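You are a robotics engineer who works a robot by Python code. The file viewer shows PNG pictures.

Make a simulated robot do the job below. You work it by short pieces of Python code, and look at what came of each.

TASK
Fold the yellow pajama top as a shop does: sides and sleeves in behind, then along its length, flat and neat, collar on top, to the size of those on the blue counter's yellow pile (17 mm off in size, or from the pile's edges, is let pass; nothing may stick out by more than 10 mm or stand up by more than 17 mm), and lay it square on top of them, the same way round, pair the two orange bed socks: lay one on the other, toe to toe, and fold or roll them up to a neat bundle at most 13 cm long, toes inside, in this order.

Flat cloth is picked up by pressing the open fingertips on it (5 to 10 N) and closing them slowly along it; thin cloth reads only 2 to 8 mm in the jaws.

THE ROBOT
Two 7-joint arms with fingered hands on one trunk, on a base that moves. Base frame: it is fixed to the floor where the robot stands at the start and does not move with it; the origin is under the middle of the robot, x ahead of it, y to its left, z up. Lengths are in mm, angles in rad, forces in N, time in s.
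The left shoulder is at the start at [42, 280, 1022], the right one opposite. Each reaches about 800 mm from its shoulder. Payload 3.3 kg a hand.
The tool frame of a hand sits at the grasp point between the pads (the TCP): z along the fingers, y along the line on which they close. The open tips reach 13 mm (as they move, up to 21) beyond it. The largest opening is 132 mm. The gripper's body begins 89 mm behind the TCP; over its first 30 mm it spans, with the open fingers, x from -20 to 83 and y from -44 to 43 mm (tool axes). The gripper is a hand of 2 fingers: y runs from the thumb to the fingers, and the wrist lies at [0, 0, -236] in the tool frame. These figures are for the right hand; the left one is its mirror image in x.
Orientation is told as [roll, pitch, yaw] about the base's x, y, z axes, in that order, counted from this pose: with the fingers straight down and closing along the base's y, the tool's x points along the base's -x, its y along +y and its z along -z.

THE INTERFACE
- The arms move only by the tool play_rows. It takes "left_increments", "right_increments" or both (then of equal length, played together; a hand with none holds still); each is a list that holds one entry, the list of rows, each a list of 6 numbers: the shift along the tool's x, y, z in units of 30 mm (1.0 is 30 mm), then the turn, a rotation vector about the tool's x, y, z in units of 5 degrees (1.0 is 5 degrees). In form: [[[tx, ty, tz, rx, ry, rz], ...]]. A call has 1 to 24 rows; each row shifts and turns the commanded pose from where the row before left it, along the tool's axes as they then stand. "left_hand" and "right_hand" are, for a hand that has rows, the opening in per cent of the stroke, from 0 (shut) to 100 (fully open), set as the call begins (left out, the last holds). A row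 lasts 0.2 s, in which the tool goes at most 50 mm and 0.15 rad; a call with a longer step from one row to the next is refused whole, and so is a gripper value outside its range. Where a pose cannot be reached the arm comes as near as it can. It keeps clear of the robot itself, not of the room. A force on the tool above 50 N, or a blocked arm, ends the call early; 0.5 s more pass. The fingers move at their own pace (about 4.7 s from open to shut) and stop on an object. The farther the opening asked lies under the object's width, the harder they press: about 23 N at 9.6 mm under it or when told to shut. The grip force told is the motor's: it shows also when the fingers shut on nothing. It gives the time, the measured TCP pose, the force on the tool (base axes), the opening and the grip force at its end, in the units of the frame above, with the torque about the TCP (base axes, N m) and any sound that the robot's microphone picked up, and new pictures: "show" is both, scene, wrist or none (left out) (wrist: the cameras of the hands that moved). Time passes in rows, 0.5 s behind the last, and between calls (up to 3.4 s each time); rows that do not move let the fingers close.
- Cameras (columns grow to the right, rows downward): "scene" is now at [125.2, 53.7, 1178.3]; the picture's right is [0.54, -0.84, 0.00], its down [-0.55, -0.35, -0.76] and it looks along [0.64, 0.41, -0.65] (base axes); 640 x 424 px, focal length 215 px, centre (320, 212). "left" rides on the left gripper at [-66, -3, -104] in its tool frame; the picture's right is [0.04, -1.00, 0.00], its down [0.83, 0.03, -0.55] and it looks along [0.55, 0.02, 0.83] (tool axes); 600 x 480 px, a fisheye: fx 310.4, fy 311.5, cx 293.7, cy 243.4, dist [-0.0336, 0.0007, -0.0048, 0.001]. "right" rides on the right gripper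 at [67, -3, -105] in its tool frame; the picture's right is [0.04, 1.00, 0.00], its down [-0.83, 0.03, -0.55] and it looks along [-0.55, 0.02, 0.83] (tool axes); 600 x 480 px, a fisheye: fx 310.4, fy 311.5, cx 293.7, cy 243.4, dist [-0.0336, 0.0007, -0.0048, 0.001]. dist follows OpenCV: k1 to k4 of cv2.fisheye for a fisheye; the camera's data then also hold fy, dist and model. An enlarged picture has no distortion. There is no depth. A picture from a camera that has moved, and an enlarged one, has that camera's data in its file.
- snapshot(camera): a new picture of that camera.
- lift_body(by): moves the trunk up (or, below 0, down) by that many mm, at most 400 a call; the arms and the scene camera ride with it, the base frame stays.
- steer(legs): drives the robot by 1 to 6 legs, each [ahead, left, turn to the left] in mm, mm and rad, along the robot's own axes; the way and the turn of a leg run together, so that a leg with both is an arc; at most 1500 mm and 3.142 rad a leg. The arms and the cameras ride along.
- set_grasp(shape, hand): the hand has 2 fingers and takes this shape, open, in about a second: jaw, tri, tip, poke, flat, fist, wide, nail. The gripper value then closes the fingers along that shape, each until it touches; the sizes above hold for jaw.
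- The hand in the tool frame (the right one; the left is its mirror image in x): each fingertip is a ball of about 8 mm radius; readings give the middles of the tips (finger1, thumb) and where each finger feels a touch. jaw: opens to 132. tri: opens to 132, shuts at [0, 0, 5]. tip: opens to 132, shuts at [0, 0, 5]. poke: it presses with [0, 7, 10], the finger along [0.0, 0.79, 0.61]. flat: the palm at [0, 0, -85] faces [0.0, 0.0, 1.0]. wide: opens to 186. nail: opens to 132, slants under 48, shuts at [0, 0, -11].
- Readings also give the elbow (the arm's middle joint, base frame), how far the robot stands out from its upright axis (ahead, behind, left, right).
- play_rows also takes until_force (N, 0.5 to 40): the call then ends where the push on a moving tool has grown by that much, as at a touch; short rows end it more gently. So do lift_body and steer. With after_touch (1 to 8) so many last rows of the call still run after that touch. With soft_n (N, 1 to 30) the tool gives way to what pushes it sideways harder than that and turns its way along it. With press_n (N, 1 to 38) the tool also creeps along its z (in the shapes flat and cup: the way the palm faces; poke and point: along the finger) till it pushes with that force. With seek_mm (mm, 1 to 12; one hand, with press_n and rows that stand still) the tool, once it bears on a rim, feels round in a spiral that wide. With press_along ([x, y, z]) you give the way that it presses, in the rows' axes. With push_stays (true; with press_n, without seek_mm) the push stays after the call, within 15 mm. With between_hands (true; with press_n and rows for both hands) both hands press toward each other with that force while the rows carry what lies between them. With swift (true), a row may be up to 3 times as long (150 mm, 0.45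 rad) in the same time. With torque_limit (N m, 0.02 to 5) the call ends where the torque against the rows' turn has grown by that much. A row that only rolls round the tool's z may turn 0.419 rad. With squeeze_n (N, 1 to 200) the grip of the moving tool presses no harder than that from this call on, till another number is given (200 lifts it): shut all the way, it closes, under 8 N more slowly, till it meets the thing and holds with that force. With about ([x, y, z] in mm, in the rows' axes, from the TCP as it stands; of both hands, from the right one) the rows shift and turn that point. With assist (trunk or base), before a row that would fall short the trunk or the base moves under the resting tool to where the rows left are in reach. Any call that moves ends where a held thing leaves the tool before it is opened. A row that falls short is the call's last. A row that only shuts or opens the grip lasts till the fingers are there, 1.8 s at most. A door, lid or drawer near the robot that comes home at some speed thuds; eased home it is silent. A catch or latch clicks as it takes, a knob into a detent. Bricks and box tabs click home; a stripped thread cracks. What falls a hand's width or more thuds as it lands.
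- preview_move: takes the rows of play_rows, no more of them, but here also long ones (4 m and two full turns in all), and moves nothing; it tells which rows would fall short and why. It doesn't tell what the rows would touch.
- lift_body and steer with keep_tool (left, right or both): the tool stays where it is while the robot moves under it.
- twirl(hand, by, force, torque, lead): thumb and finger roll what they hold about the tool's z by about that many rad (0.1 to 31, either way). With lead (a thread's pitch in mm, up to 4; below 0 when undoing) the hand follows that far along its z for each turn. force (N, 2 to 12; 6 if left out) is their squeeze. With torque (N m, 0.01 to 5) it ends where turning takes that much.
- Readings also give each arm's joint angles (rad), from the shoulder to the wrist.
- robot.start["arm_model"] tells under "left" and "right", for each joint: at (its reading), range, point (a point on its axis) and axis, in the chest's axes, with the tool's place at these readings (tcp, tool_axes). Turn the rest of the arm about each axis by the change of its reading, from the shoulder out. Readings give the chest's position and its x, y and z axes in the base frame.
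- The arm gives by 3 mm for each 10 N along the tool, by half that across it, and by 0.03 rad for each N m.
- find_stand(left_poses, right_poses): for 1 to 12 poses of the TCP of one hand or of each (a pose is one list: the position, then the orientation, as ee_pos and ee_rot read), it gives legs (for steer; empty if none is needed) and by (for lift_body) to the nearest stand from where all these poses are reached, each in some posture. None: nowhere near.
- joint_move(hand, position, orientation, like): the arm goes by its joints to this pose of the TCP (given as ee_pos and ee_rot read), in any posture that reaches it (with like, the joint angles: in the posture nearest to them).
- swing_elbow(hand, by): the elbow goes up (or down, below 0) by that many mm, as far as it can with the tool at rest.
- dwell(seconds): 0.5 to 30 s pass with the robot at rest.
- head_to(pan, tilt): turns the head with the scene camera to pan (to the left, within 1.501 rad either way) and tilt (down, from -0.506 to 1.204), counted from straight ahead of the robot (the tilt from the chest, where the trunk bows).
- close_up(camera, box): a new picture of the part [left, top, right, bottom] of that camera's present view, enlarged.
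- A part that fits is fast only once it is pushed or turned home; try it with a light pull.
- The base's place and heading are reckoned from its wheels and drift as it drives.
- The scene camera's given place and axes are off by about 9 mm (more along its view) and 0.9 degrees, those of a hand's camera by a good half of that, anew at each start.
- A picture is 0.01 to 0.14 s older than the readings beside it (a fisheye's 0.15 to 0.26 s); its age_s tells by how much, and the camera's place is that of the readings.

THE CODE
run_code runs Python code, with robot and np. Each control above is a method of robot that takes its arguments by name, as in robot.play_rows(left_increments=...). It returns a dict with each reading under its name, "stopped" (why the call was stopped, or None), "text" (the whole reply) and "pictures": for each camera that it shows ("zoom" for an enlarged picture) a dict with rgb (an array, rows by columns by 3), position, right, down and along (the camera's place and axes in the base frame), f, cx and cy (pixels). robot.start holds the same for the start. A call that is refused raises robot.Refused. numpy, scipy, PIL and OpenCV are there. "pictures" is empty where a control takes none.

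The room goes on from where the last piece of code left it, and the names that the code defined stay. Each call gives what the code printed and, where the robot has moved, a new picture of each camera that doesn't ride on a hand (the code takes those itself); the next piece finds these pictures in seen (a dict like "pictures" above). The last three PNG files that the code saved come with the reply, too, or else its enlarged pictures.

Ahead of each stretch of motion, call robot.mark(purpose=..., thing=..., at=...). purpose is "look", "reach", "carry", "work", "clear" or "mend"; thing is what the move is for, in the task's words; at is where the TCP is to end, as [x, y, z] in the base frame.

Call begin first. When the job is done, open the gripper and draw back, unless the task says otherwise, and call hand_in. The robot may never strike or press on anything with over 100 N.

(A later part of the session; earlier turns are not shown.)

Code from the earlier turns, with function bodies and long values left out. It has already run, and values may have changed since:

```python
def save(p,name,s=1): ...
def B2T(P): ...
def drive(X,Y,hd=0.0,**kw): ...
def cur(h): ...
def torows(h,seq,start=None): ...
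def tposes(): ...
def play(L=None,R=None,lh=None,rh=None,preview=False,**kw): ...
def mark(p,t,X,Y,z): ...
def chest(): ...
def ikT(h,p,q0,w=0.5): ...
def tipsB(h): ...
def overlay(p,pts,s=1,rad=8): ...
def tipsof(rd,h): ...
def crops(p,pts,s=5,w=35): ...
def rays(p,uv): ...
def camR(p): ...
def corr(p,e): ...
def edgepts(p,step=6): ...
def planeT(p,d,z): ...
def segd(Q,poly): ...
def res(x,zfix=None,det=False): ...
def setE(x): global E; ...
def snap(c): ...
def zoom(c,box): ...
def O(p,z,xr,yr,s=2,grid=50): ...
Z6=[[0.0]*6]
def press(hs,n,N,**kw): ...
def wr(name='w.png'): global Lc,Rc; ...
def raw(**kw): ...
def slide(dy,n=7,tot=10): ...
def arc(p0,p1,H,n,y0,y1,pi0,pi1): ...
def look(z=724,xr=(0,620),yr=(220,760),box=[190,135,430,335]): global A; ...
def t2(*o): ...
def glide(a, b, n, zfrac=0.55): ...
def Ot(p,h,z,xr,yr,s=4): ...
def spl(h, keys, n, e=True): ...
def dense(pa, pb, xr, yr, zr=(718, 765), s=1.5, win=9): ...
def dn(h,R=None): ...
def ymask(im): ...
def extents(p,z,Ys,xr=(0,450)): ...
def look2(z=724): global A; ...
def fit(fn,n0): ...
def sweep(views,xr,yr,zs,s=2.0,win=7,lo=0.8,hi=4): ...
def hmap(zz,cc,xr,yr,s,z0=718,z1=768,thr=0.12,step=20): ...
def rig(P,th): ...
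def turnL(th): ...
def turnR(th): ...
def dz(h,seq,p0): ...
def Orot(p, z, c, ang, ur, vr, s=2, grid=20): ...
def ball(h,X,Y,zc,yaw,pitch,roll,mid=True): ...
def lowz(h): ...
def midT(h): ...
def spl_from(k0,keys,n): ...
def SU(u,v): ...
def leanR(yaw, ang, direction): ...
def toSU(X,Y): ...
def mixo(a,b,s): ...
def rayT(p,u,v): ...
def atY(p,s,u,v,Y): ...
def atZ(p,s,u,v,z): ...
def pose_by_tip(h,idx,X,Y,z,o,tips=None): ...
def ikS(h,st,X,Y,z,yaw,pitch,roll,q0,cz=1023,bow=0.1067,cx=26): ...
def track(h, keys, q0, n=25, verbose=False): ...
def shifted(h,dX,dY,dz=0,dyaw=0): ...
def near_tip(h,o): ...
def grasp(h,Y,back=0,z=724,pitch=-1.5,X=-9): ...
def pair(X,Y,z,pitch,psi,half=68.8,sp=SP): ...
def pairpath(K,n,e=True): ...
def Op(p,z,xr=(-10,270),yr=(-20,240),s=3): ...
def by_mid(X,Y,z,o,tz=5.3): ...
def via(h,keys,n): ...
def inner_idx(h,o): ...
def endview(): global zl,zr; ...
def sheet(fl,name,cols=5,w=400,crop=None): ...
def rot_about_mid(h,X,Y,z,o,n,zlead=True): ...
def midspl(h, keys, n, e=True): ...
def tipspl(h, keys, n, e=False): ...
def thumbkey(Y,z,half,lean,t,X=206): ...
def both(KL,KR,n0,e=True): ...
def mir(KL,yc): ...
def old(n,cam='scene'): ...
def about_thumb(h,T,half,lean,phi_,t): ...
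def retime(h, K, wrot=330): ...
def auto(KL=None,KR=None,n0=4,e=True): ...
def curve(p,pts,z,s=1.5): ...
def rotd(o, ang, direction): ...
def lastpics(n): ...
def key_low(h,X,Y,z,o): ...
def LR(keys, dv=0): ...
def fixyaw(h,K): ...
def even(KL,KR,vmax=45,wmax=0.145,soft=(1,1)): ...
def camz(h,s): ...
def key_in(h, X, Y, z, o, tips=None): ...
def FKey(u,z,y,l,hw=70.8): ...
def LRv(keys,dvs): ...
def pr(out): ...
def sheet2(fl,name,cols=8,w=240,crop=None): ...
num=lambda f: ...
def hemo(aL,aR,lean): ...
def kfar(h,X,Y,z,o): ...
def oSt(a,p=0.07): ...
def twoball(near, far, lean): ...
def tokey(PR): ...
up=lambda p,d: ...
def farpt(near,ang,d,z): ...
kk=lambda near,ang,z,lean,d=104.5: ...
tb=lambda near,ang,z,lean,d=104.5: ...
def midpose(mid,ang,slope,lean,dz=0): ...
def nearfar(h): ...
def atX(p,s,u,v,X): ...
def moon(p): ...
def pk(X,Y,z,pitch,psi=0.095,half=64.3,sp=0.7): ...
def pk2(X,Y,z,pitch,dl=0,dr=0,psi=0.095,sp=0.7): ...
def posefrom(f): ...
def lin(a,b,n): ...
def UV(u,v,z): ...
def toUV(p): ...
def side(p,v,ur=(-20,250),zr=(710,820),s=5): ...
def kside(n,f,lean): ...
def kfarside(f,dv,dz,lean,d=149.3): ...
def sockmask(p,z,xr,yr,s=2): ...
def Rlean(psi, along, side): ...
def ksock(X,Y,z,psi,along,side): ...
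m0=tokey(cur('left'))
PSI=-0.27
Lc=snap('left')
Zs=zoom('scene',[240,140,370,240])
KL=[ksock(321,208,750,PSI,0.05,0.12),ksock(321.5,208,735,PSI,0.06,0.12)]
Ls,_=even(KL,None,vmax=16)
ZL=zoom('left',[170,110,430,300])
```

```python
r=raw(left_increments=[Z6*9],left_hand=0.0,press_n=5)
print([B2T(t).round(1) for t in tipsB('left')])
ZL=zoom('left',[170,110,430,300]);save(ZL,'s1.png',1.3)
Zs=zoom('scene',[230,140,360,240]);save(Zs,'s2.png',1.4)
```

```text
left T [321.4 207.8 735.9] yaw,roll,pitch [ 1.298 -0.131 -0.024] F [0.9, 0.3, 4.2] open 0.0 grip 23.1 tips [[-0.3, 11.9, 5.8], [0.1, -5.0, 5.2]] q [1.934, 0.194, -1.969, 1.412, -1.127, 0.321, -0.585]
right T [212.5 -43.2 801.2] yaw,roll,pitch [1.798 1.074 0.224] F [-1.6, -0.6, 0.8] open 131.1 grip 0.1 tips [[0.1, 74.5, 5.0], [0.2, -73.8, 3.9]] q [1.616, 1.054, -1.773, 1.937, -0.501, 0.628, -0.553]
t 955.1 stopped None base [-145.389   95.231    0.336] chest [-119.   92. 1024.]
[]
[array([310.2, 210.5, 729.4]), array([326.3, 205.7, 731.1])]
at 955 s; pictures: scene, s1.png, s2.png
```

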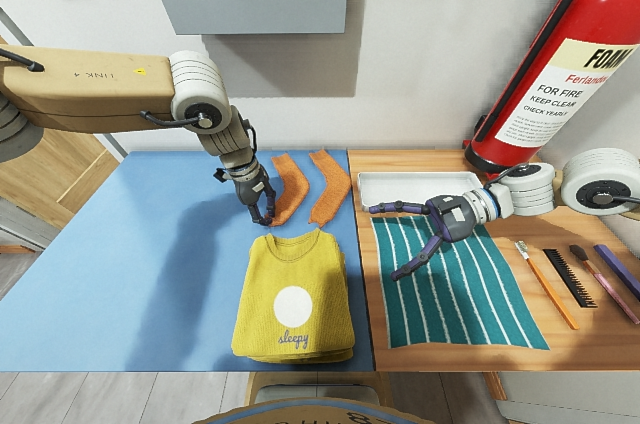

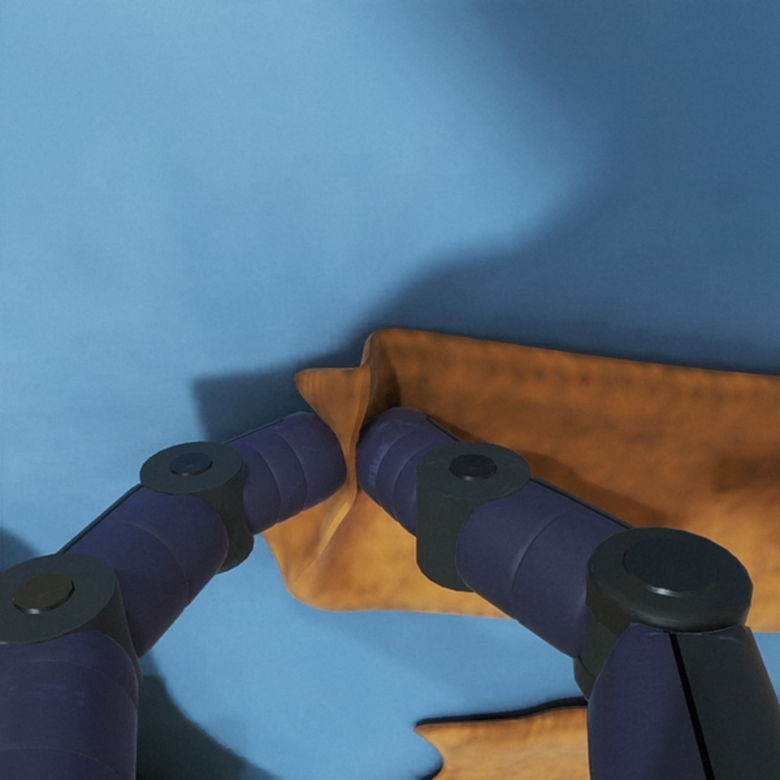

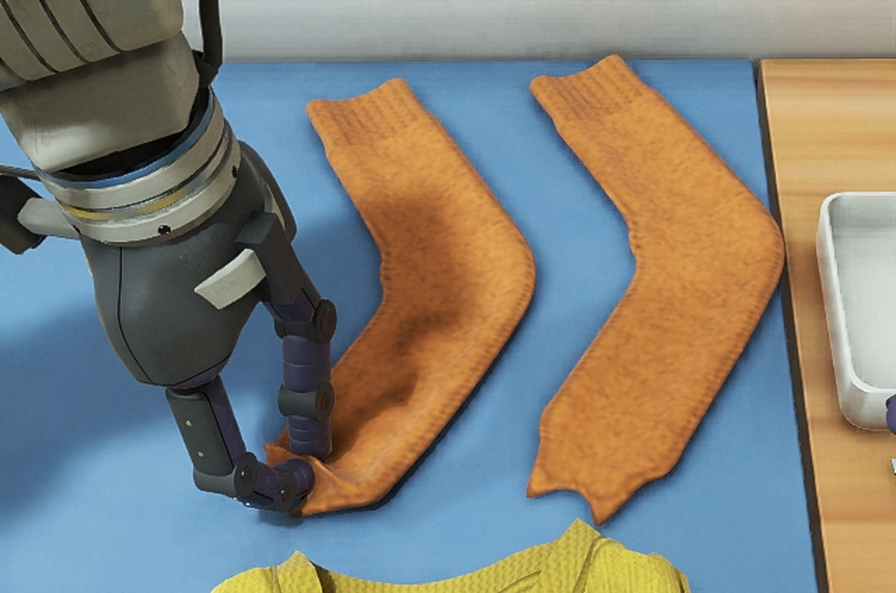

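```python
SD=0.12
KL=[ksock(324,210,765,PSI,0.18,SD),ksock(332,222,830,-0.35,0.4,SD),ksock(332,262,915,-0.6,0.62,SD),ksock(300,335,1000,-1.05,0.78,SD),ksock(235,360,1018,-1.5,0.8,SD)]
Ls,_=even(KL,None,vmax=28,wmax=0.12);print(len(Ls))
r=play(Ls,None,preview=True)
if 'every row' in r['text']:
    mark('carry','orange bed sock',225,615,737)
    r=play(Ls,None)
    Lc=snap('left');save(Lc,'s1.png',1.3)
    Zs=zoom('scene',[20,40,300,330]);save(Zs,'s2.png',1.4)
```

```text
17
every row is in reach
left fingertips at the last pose, as now bent (base frame): [[513.0, 452.0, 1007.0], [518.0, 442.0, 1020.0]]
left T [ 234.3  363.9 1018.8] yaw,roll,pitch [-0.023 -0.805  0.102] F [0.2, 0.5, 0.4] open 0.0 grip 10.2 tips [[-0.3, 11.9, 5.8], [-0.6, -5.2, 5.9]] q [2.611, 0.934, -2.124, 1.525, -1.267, 1.22, -2.262]
right T [212.3 -42.2 801.4] yaw,roll,pitch [1.798 1.073 0.223] F [-1.5, -0.6, 0.8] open 131.1 grip 0.0 tips [[0.1, 74.5, 5.0], [0.2, -73.8, 3.9]] q [1.614, 1.052, -1.775, 1.934, -0.499, 0.63, -0.557]
t 959.6 stopped None base [-145.389   95.231    0.336] chest [-120.   94. 1025.]
["left joints allow a turn about the tool's z of: [1.047, -5.236]"]
at 960 s; pictures: scene, s1.png, s2.png
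```

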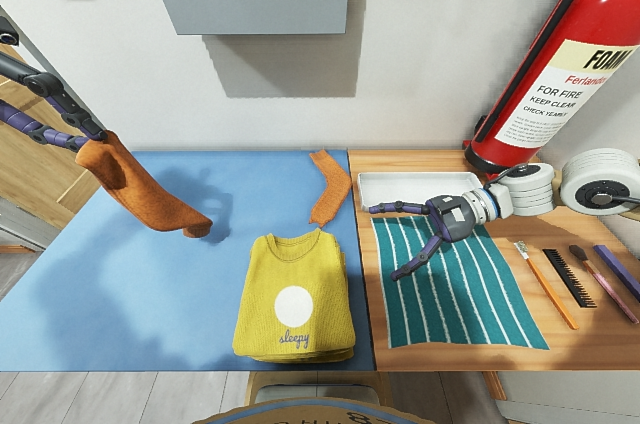

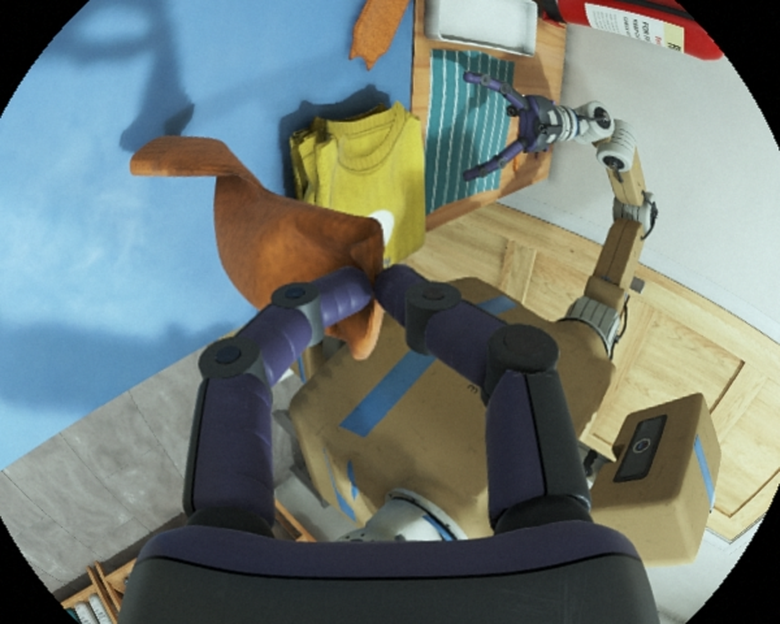

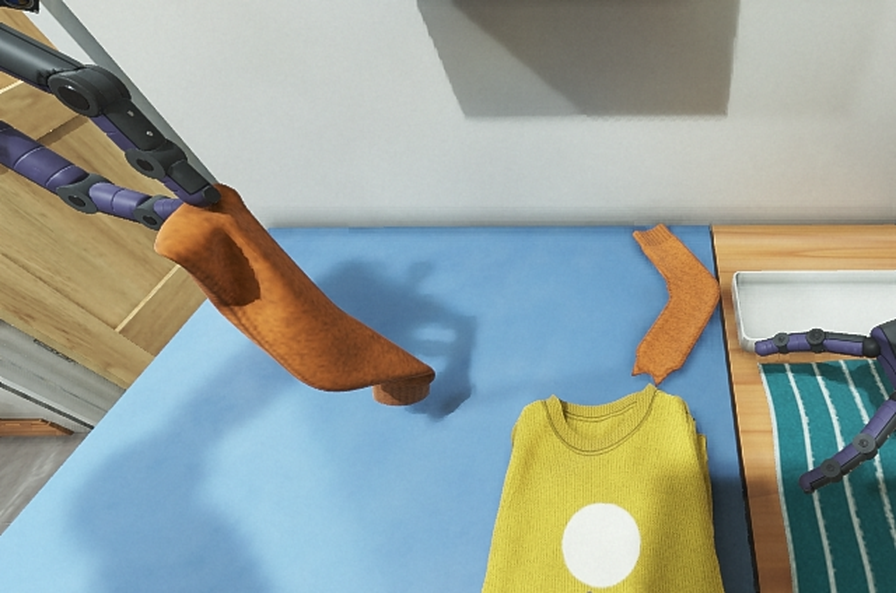

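```python
ZL=zoom('left',[70,70,330,300]);save(ZL,'s1.png',1.4)
Zs=zoom('scene',[60,120,240,260]);save(Zs,'s2.png',1.4)
Rc=snap('right');save(Rc,'s3.png',1.5)
```

```text
at 964 s; pictures: s1.png, s2.png, s3.png
```

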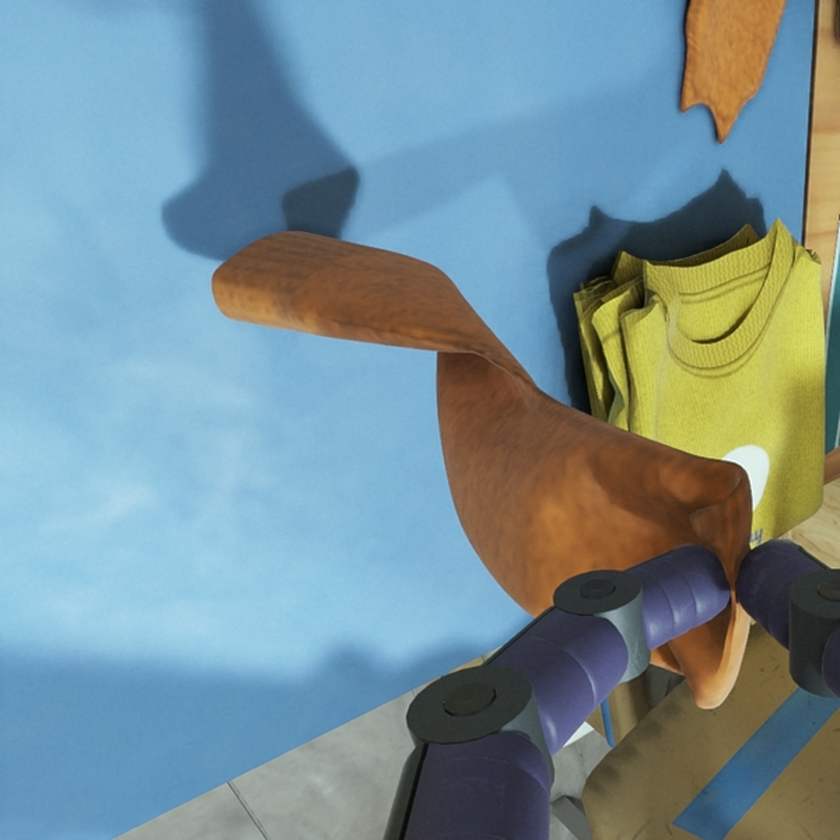

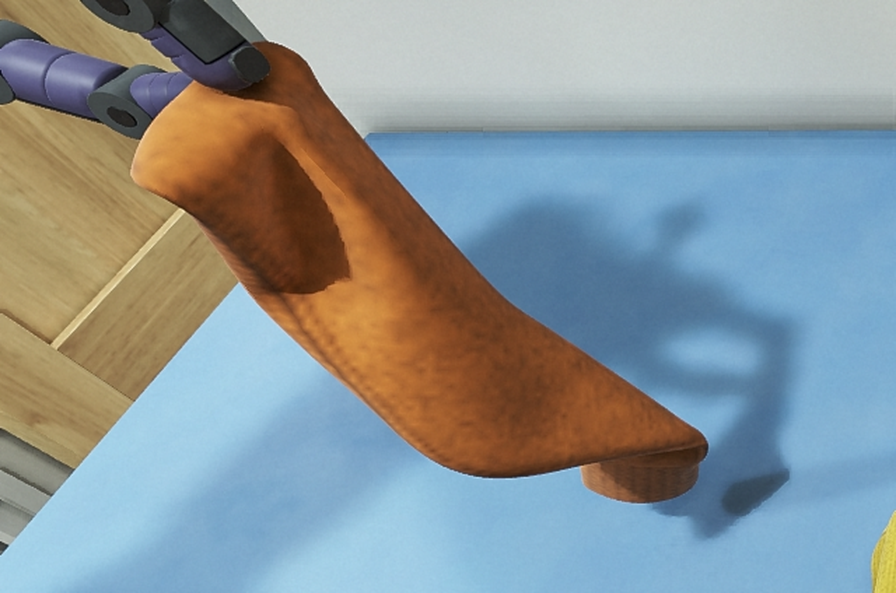

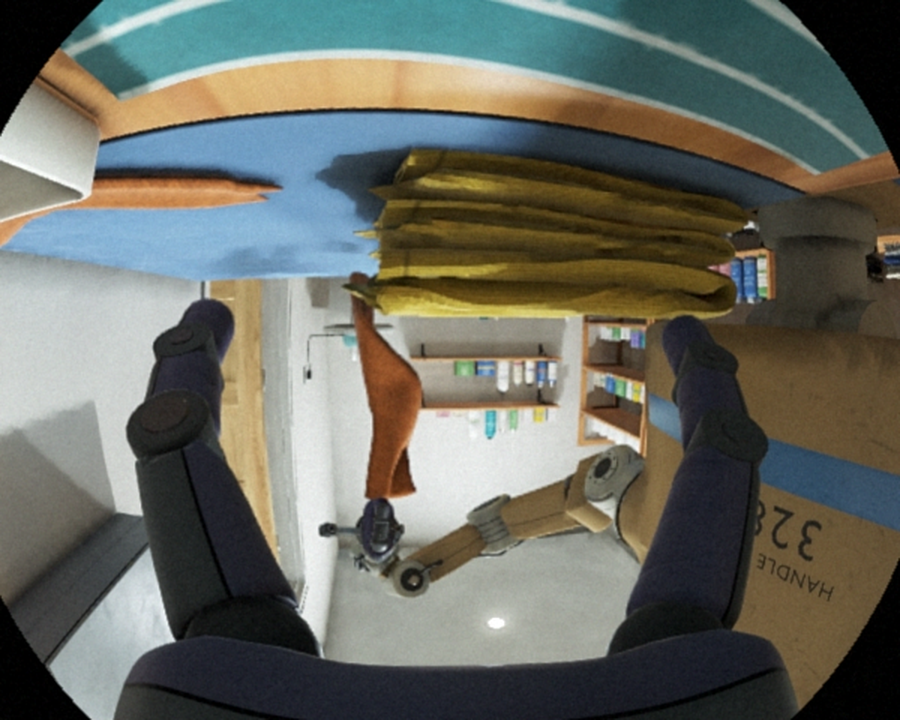

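```python
KL=[ksock(226,372,992,-1.4,0.8,SD),ksock(190,410,945,-1.25,0.78,SD),ksock(170,470,885,-1.3,0.7,SD),ksock(172,540,825,-1.45,0.6,SD),ksock(182,600,775,-1.55,0.45,SD),ksock(190,632,745,-1.6,0.3,SD)]
Ls,_=even(KL,None,vmax=22,wmax=0.12);print(len(Ls))
r=play(Ls,None,preview=True)
if 'every row' in r['text']:
    r=play(Ls,None)
    Lc=snap('left');save(Lc,'s1.png',1.3)
    Zs=zoom('scene',[10,160,260,330]);save(O(Zs,725,(60,420),(260,720),2.2,20),'s2.png')
```

```text
20
left hand would fall short: row 11, 12, 13, 15 (row 11: joint 1, 3, 5 at its end (1 is at the shoulder); short by 21.0 mm and 0.035 rad; another posture of the arm reaches the last pose; with assist the robot looks for a place from which the rows are in reach)
left fingertips at the last pose, as now bent (base frame): [[382.0, 699.0, 742.0], [387.0, 683.0, 747.0]]
at 964 s; pictures: scene
```

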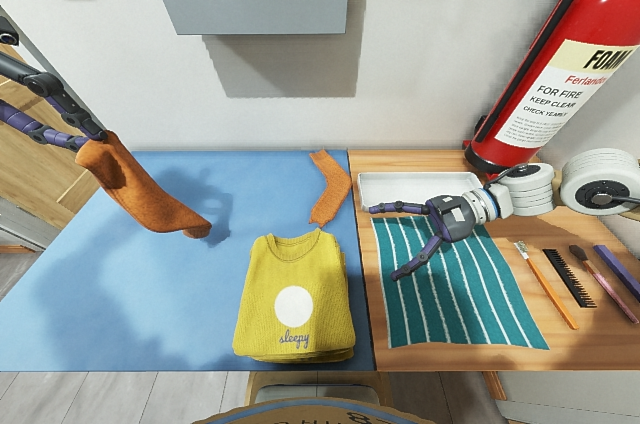

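```python
def trial(KL,KR=None,vmax=22,wmax=0.12):
    Ls,Rs=even(KL,KR,vmax=vmax,wmax=wmax)
    a={}
    if Ls is not None:a['left_increments']=[torows('left',Ls)]
    if Rs is not None:a['right_increments']=[torows('right',Rs)]
    t=robot.preview_move(**a)['text'];print(len(Ls or Rs),[l for l in t.split('\n') if 'fingertips' not in l]);return Ls,Rs,'every row' in t
for sd,al,ps in [(0.0,(0.75,0.62,0.5,0.38,0.28,0.2),(-1.35,-1.15,-1.15,-1.3,-1.42,-1.5)),(-0.05,(0.78,0.7,0.6,0.5,0.4,0.3),(-1.35,-1.15,-1.15,-1.3,-1.42,-1.5)),(0.05,(0.75,0.62,0.5,0.38,0.28,0.2),(-1.3,-1.1,-1.1,-1.2,-1.3,-1.4))]:
    P=[(226,372,992),(190,410,945),(170,470,885),(172,540,825),(182,600,775),(188,630,745)]
    KL=[ksock(*p,s_,a_,sd) for p,s_,a_ in zip(P,ps,al)]
    trial(KL)
```

```text
21 ['left hand would fall short: row 9, 10, 11, 12 (row 9: joint 1, 5 at its end (1 is at the shoulder); short by 9.0 mm and 0.017 rad; another posture of the arm reaches the last pose; with assist the robot looks for a place from which the rows are in reach)']
21 ['left hand would fall short: row 9, 10, 11, 12, 13, 14, 15, 16, 17 (row 9: joint 5 at its end (1 is at the shoulder); short by 16.0 mm and 0.017 rad; another posture of the arm reaches the last pose; with assist the robot looks for a place from which the rows are in reach)']
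21 ['left hand would fall short: row 9, 10, 11, 12 (row 9: joint 1, 5 at its end (1 is at the shoulder); short by 6.0 mm and 0.0 rad; another posture of the arm reaches the last pose; with assist the robot looks for a place from which the rows are in reach)']
at 964 s; pictures: scene
```

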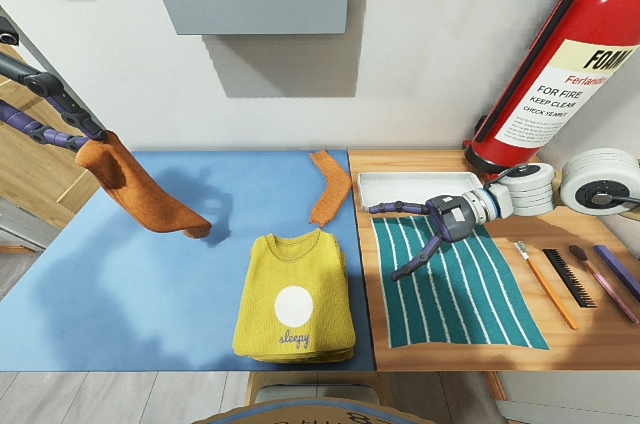

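```python
for sd,al,ps,P in [(0.08,(0.75,0.6,0.42,0.3,0.22,0.18),(-1.35,-1.15,-1.15,-1.25,-1.35,-1.45),[(235,345,990),(205,375,940),(198,435,880),(200,505,820),(205,575,772),(210,615,745)]),
                   (0.12,(0.75,0.6,0.42,0.3,0.22,0.18),(-1.35,-1.15,-1.15,-1.25,-1.35,-1.45),[(245,345,990),(220,375,940),(215,435,880),(215,505,820),(218,575,772),(220,615,745)])]:
    KL=[ksock(*p,s_,a_,sd) for p,s_,a_ in zip(P,ps,al)]
    Ls,_,ok=trial(KL)
    if ok:break
if ok:
    r=play(Ls,None)
    Lc=snap('left');save(Lc,'s1.png',1.3)
    Zs=zoom('scene',[10,160,260,330]);save(O(Zs,725,(60,420),(260,720),2.2,20),'s2.png')
```

```text
20 ['every row is in reach']
left T [211.3 616.4 751.1] yaw,roll,pitch [ 0.112 -0.191  0.059] F [0.5, 0.3, 0.5] open 0.0 grip 10.2 tips [[-0.3, 11.9, 5.8], [0.7, -4.1, 5.7]] q [2.3, 1.138, -2.435, 1.368, -1.37, 0.496, -2.878]
right T [212.3 -41.8 801.5] yaw,roll,pitch [1.798 1.073 0.223] F [-1.3, -0.6, 1.0] open 131.1 grip 0.1 tips [[0.1, 74.5, 5.0], [0.2, -73.8, 3.9]] q [1.616, 1.052, -1.773, 1.936, -0.501, 0.63, -0.555]
t 969.3 stopped None base [-145.389   95.231    0.336] chest [-120.   94. 1024.]
["left joints allow a turn about the tool's z of: [0.175, -5.934]"]
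at 969 s; pictures: scene, s1.png, s2.png
```

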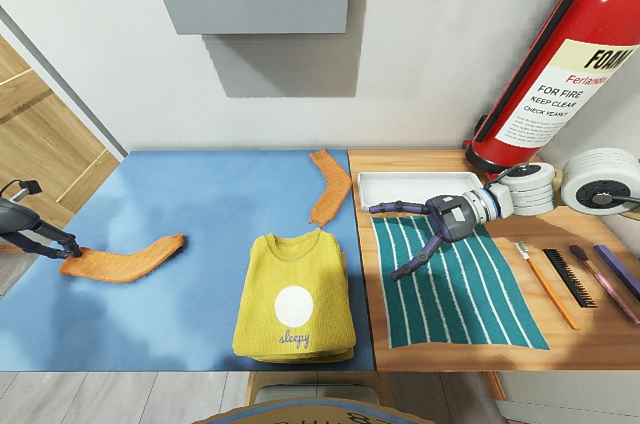

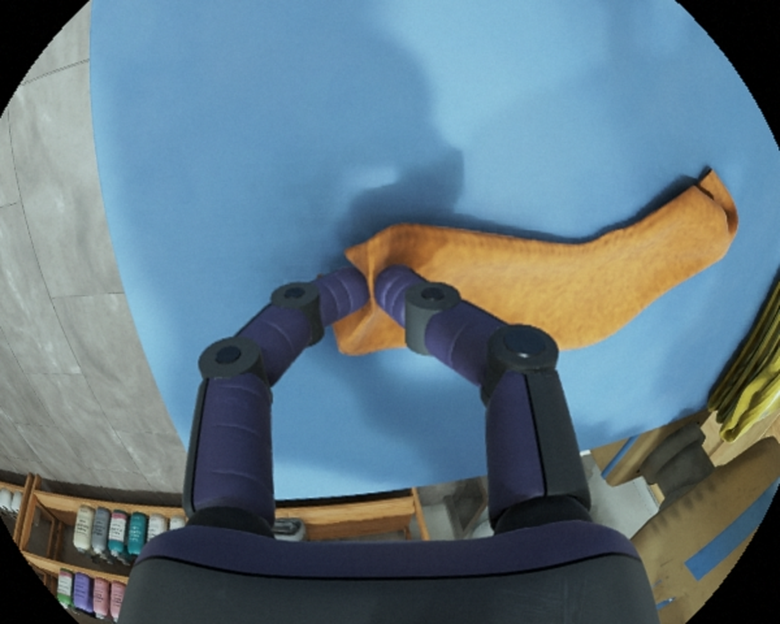

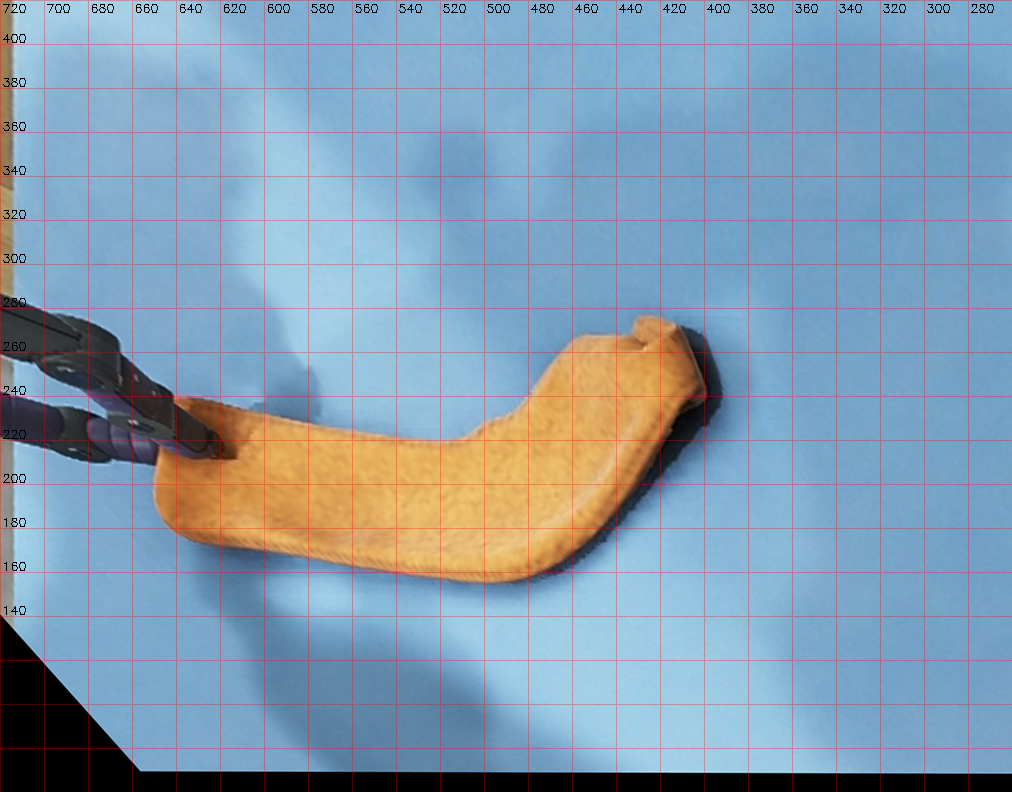

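```python
ZL=zoom('left',[450,110,590,250]);save(ZL,'s1.png',1.3)
Zs=zoom('scene',[130,220,200,285]);save(Zs,'s2.png',1.3)
```

```text
at 969 s; pictures: s1.png, s2.png
```

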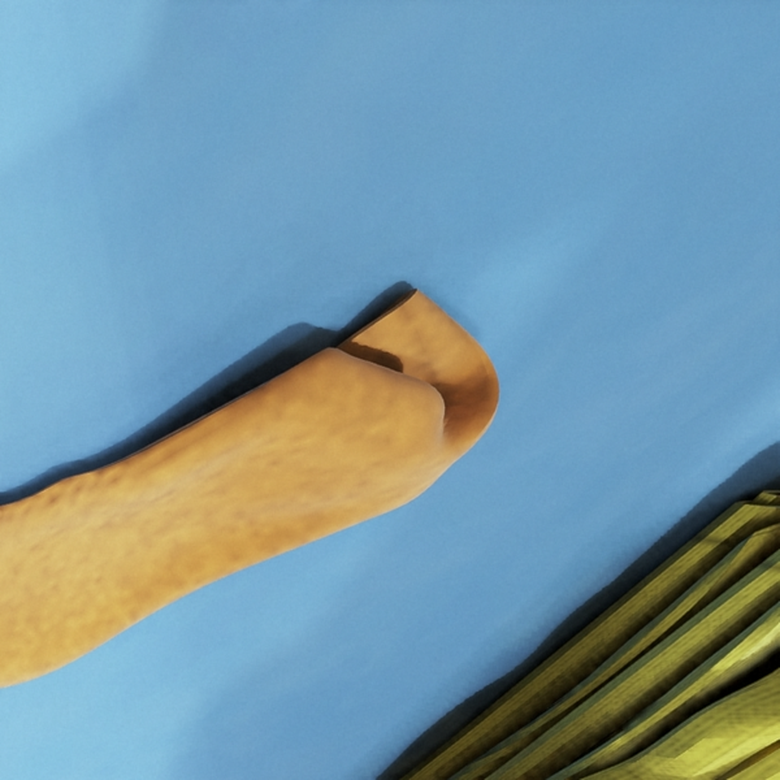

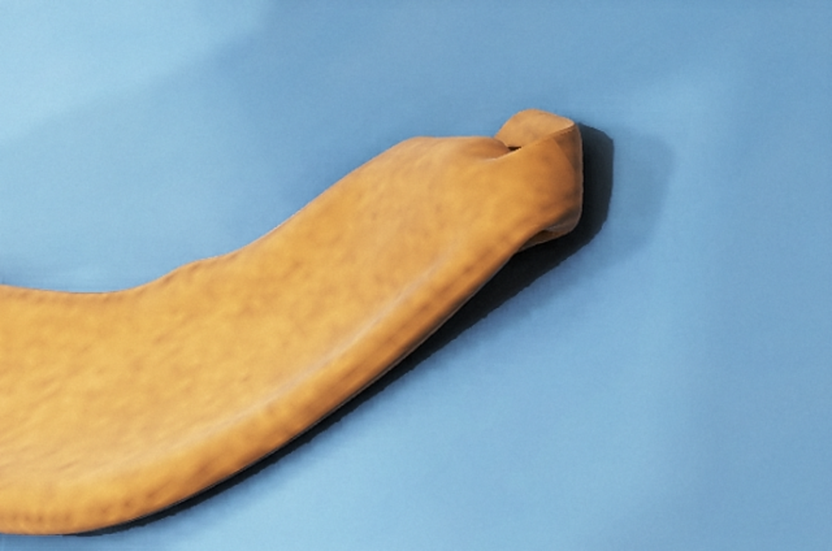

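```python
KL=[ksock(225,570,790,-1.4,0.22,0.08),ksock(250,500,870,-1.3,0.35,0.08),ksock(300,430,950,-1.15,0.58,0.1),ksock(345,390,1003,-1.0,0.75,0.12)]
Ls,_,ok=trial(KL,vmax=28)
if ok:
    mark('mend','orange bed sock',215,620,740)
    r=play(Ls,None)
    ZL=zoom('left',[40,40,340,320]);save(ZL,'s1.png',1.3)
    Zs=zoom('scene',[60,80,260,260]);save(Zs,'s2.png',1.4)
    ZR=zoom('right',[130,130,330,360]);save(ZR,'s3.png',1.2)
```

```text
15 ['every row is in reach']
left T [ 341.1  391.7 1007. ] yaw,roll,pitch [ 0.644 -0.686 -0.347] F [-0.6, 0.7, -0.2] open 0.0 grip 10.1 tips [[-0.3, 11.9, 5.8], [0.5, -4.1, 5.9]] q [2.447, 0.918, -1.944, 1.363, -1.208, 0.86, -1.885]
right T [212.3 -42.2 801.5] yaw,roll,pitch [1.798 1.073 0.223] F [-1.5, -0.5, 0.7] open 131.1 grip 0.0 tips [[0.1, 74.5, 5.0], [0.2, -73.8, 3.9]] q [1.616, 1.054, -1.773, 1.937, -0.501, 0.63, -0.555]
t 973.4 stopped None base [-145.389   95.231    0.336] chest [-120.   94. 1024.]
["left joints allow a turn about the tool's z of: [1.396, -4.887]"]
at 974 s; pictures: scene, s1.png, s2.png, s3.png
```

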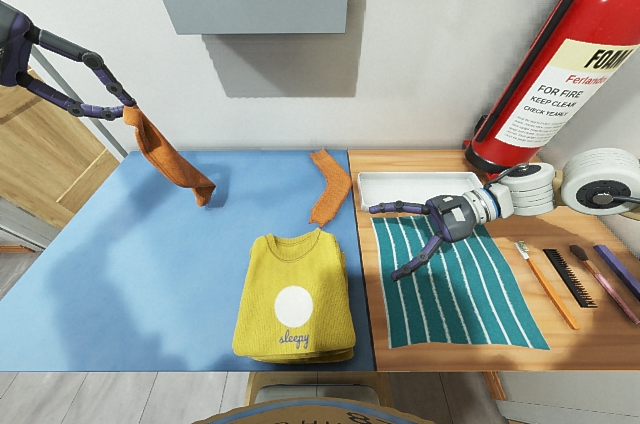

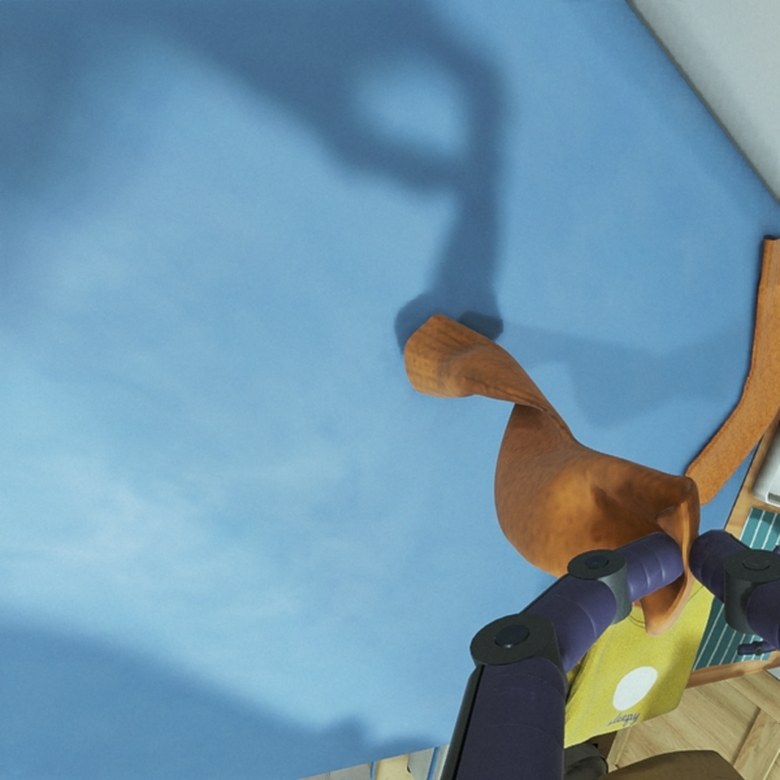

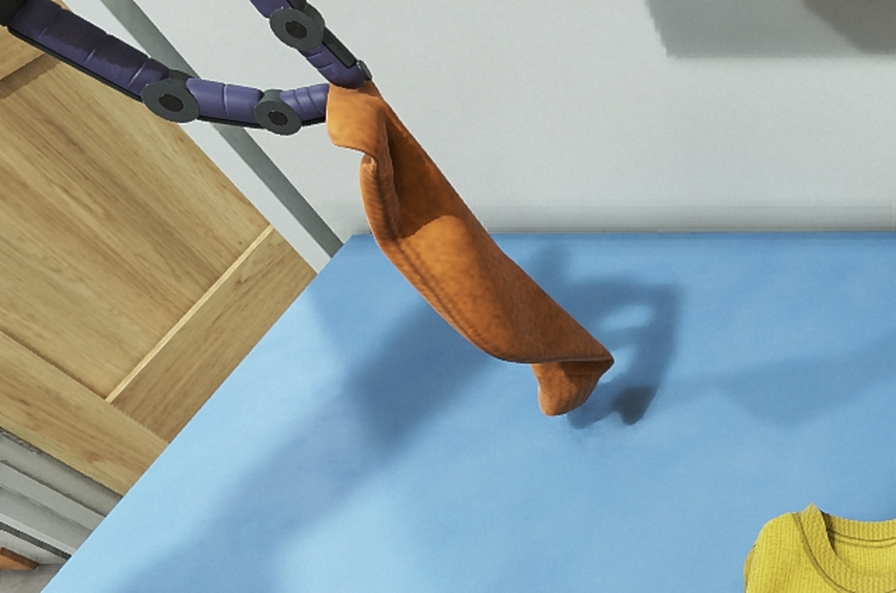

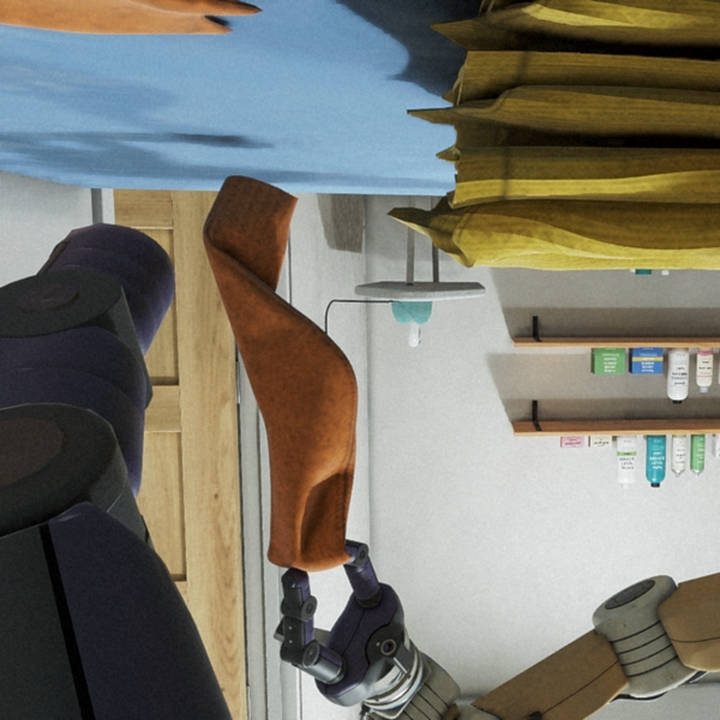

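```python
ZL=zoom('left',[110,100,330,300]);save(ZL,'s1.png',1.3)
Zs=zoom('scene',[100,90,240,230]);save(Zs,'s2.png',1.3)
ZR=zoom('right',[130,130,330,360]);save(ZR,'s3.png',1.2)
```

```text
at 977 s; pictures: s1.png, s2.png, s3.png
```

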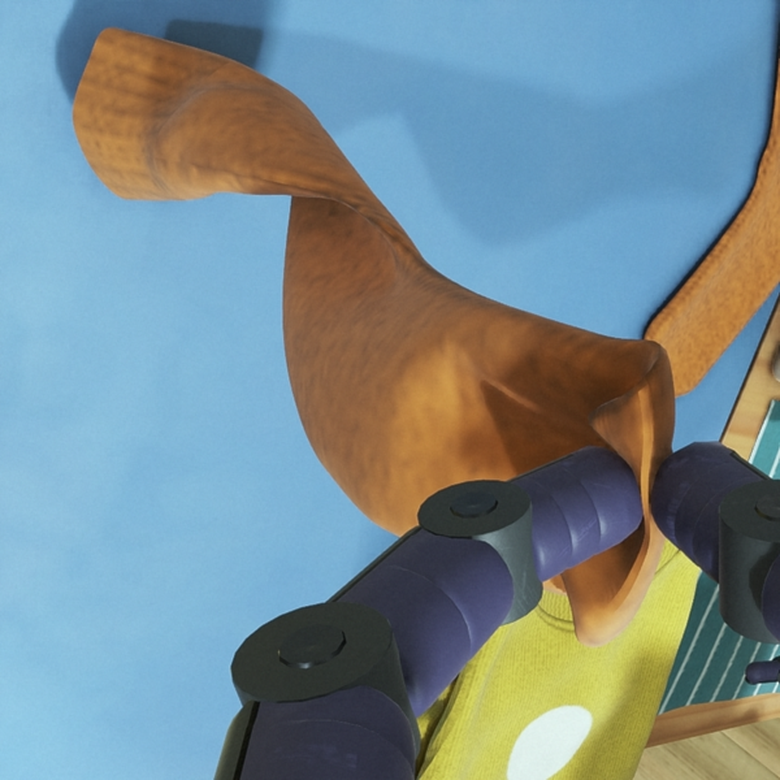

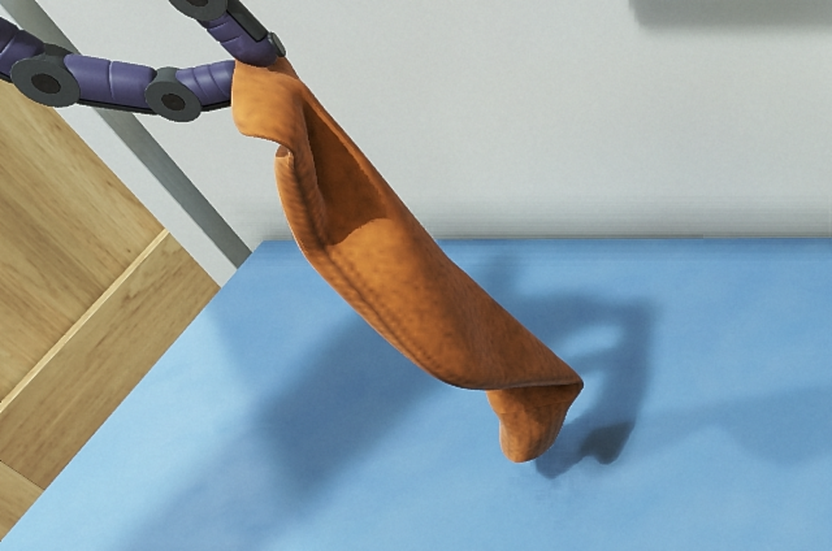

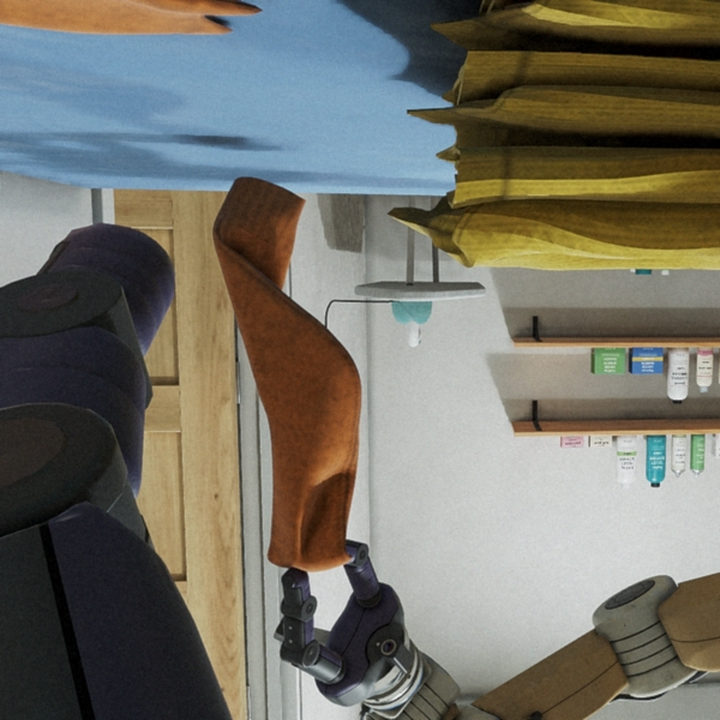

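```python
print(t2((Zs,1.3,520,462),(ZR,1.2,305,200),(ZL,1.3,120,195)))
print(t2((Zs,1.3,555,440),(ZR,1.2,240,178),(ZL,1.3,105,28)))
print(t2((Zs,1.3,582,383),(ZR,1.2,214,232)))
print(t2((Zs,1.3,445,380),(ZR,1.2,360,380)))
```

```text
(array([334.5, 391.2, 752.3]), array([1.1, 1. , 0.6]))
(array([376.5, 395.1, 733.3]), array([7.8, 6.5, 5.2]))
(array([381. , 356.2, 775.5]), array([1.1, 1.1]))
(array([296.1, 361.6, 866. ]), array([2.2, 2.2]))
at 977 s; pictures: none, as the robot has not moved
```

```python
P=[(350,368,984,-0.95,0.74),(346,325,962,-0.75,0.7),(315,296,946,-0.5,0.66),(262,300,930,-0.45,0.6),(222,345,905,-0.75,0.5)]
KL=[ksock(*p,0.12) for p in P]
Ls,_,ok=trial(KL,vmax=18)
if ok:
    r=play(Ls,None)
    ZL=zoom('left',[110,40,470,320]);save(ZL,'s1.png',1.3)
    Zs=zoom('scene',[60,130,280,300]);save(Zs,'s2.png',1.4)
```

```text
16 ['every row is in reach']
left T [221.1 347.6 909. ] yaw,roll,pitch [ 0.856 -0.424 -0.303] F [-0.1, 0.4, 0.1] open 0.0 grip 10.3 tips [[-0.3, 11.9, 5.8], [0.3, -3.9, 6.2]] q [2.372, 1.155, -1.7, 2.278, -1.23, 0.435, -1.035]
right T [212.2 -42.2 801.5] yaw,roll,pitch [1.798 1.073 0.223] F [-1.5, -0.5, 0.6] open 131.1 grip 0.0 tips [[0.1, 74.5, 5.0], [0.2, -73.8, 3.9]] q [1.614, 1.052, -1.775, 1.934, -0.499, 0.63, -0.557]
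t 980.3 stopped None base [-145.389   95.231    0.336] chest [-120.   94. 1025.]
["left joints allow a turn about the tool's z of: [1.92, -4.014]"]
at 980 s; pictures: scene, s1.png, s2.png
```

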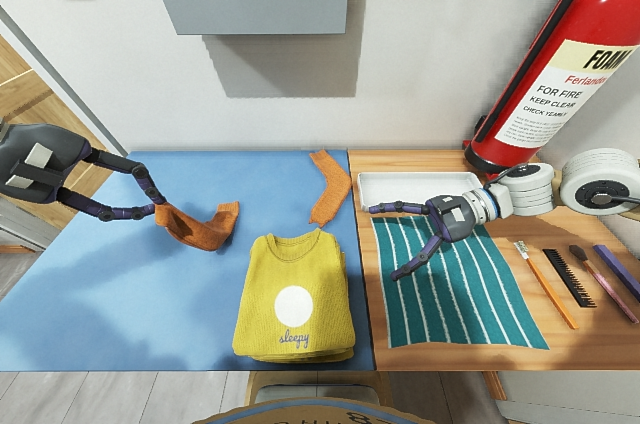

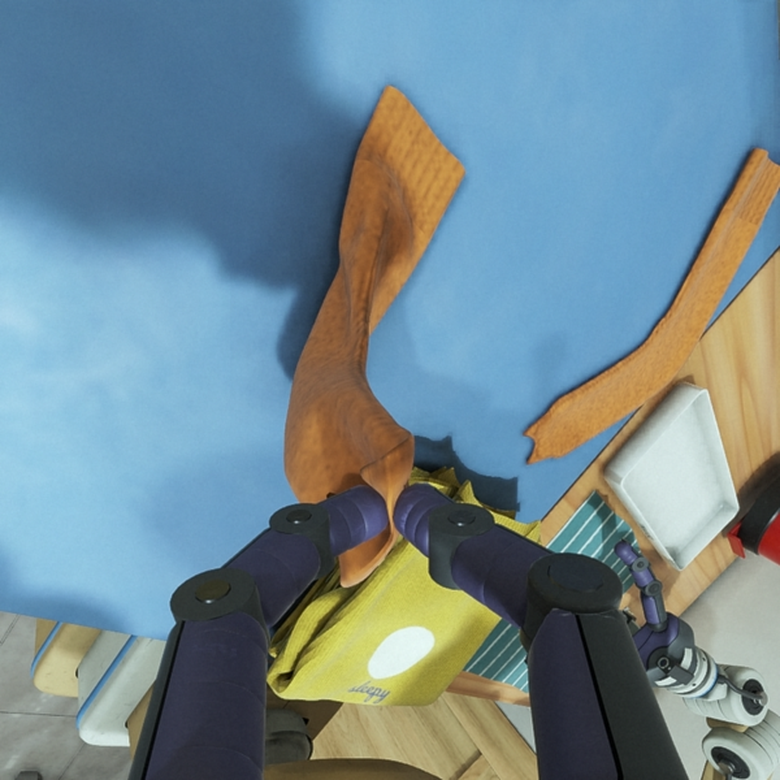

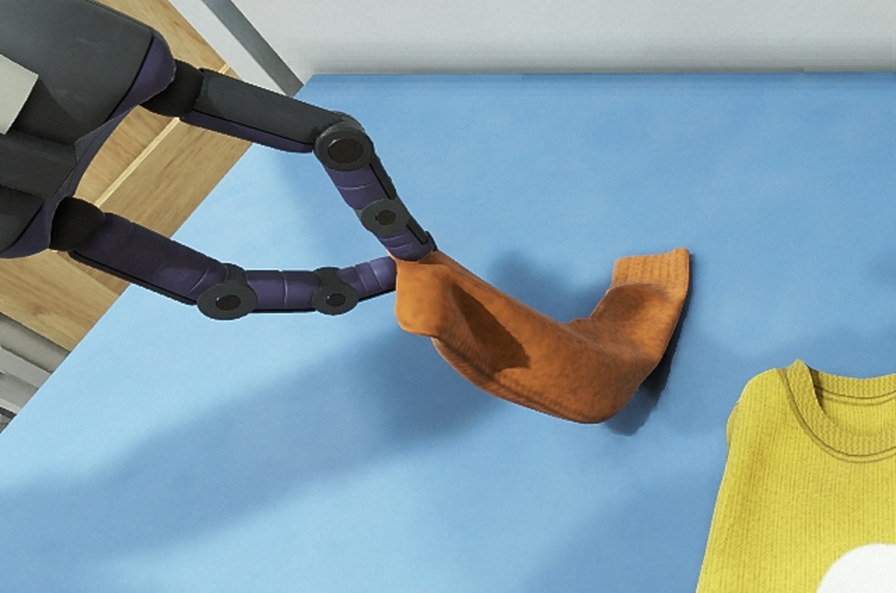

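```python
P=[(200,420,868,-1.1,0.4),(190,500,822,-1.25,0.3),(190,575,778,-1.35,0.22),(193,632,745,-1.43,0.16),(194,640,736,-1.45,0.12)]
KL=[ksock(*p,0.08) for p in P]
Ls,_,ok=trial(KL,vmax=24)
if ok:
    r=play(Ls,None)
    Lc=snap('left');save(Lc,'s1.png',1.3)
    Zs=zoom('scene',[10,160,260,330]);save(O(Zs,725,(60,420),(260,720),2.2,20),'s2.png')
```

```text
16 ['every row is in reach']
left T [193.9 640.9 740.7] yaw,roll,pitch [ 0.111 -0.128  0.07 ] F [0.4, 0.1, 0.4] open 0.0 grip 10.7 tips [[-0.3, 11.9, 5.8], [0.0, -4.2, 4.7]] q [2.353, 1.171, -2.524, 1.395, -1.356, 0.433, -2.899]
right T [212.3 -41.8 801.5] yaw,roll,pitch [1.798 1.073 0.223] F [-1.5, -0.4, 1.0] open 131.1 grip 0.0 tips [[0.1, 74.5, 5.0], [0.2, -73.8, 3.9]] q [1.616, 1.052, -1.775, 1.936, -0.501, 0.63, -0.555]
t 984.4 stopped None base [-145.389   95.231    0.336] chest [-120.   94. 1025.]
["left joints allow a turn about the tool's z of: [0.0, -5.934]"]
at 984 s; pictures: scene, s1.png, s2.png
```

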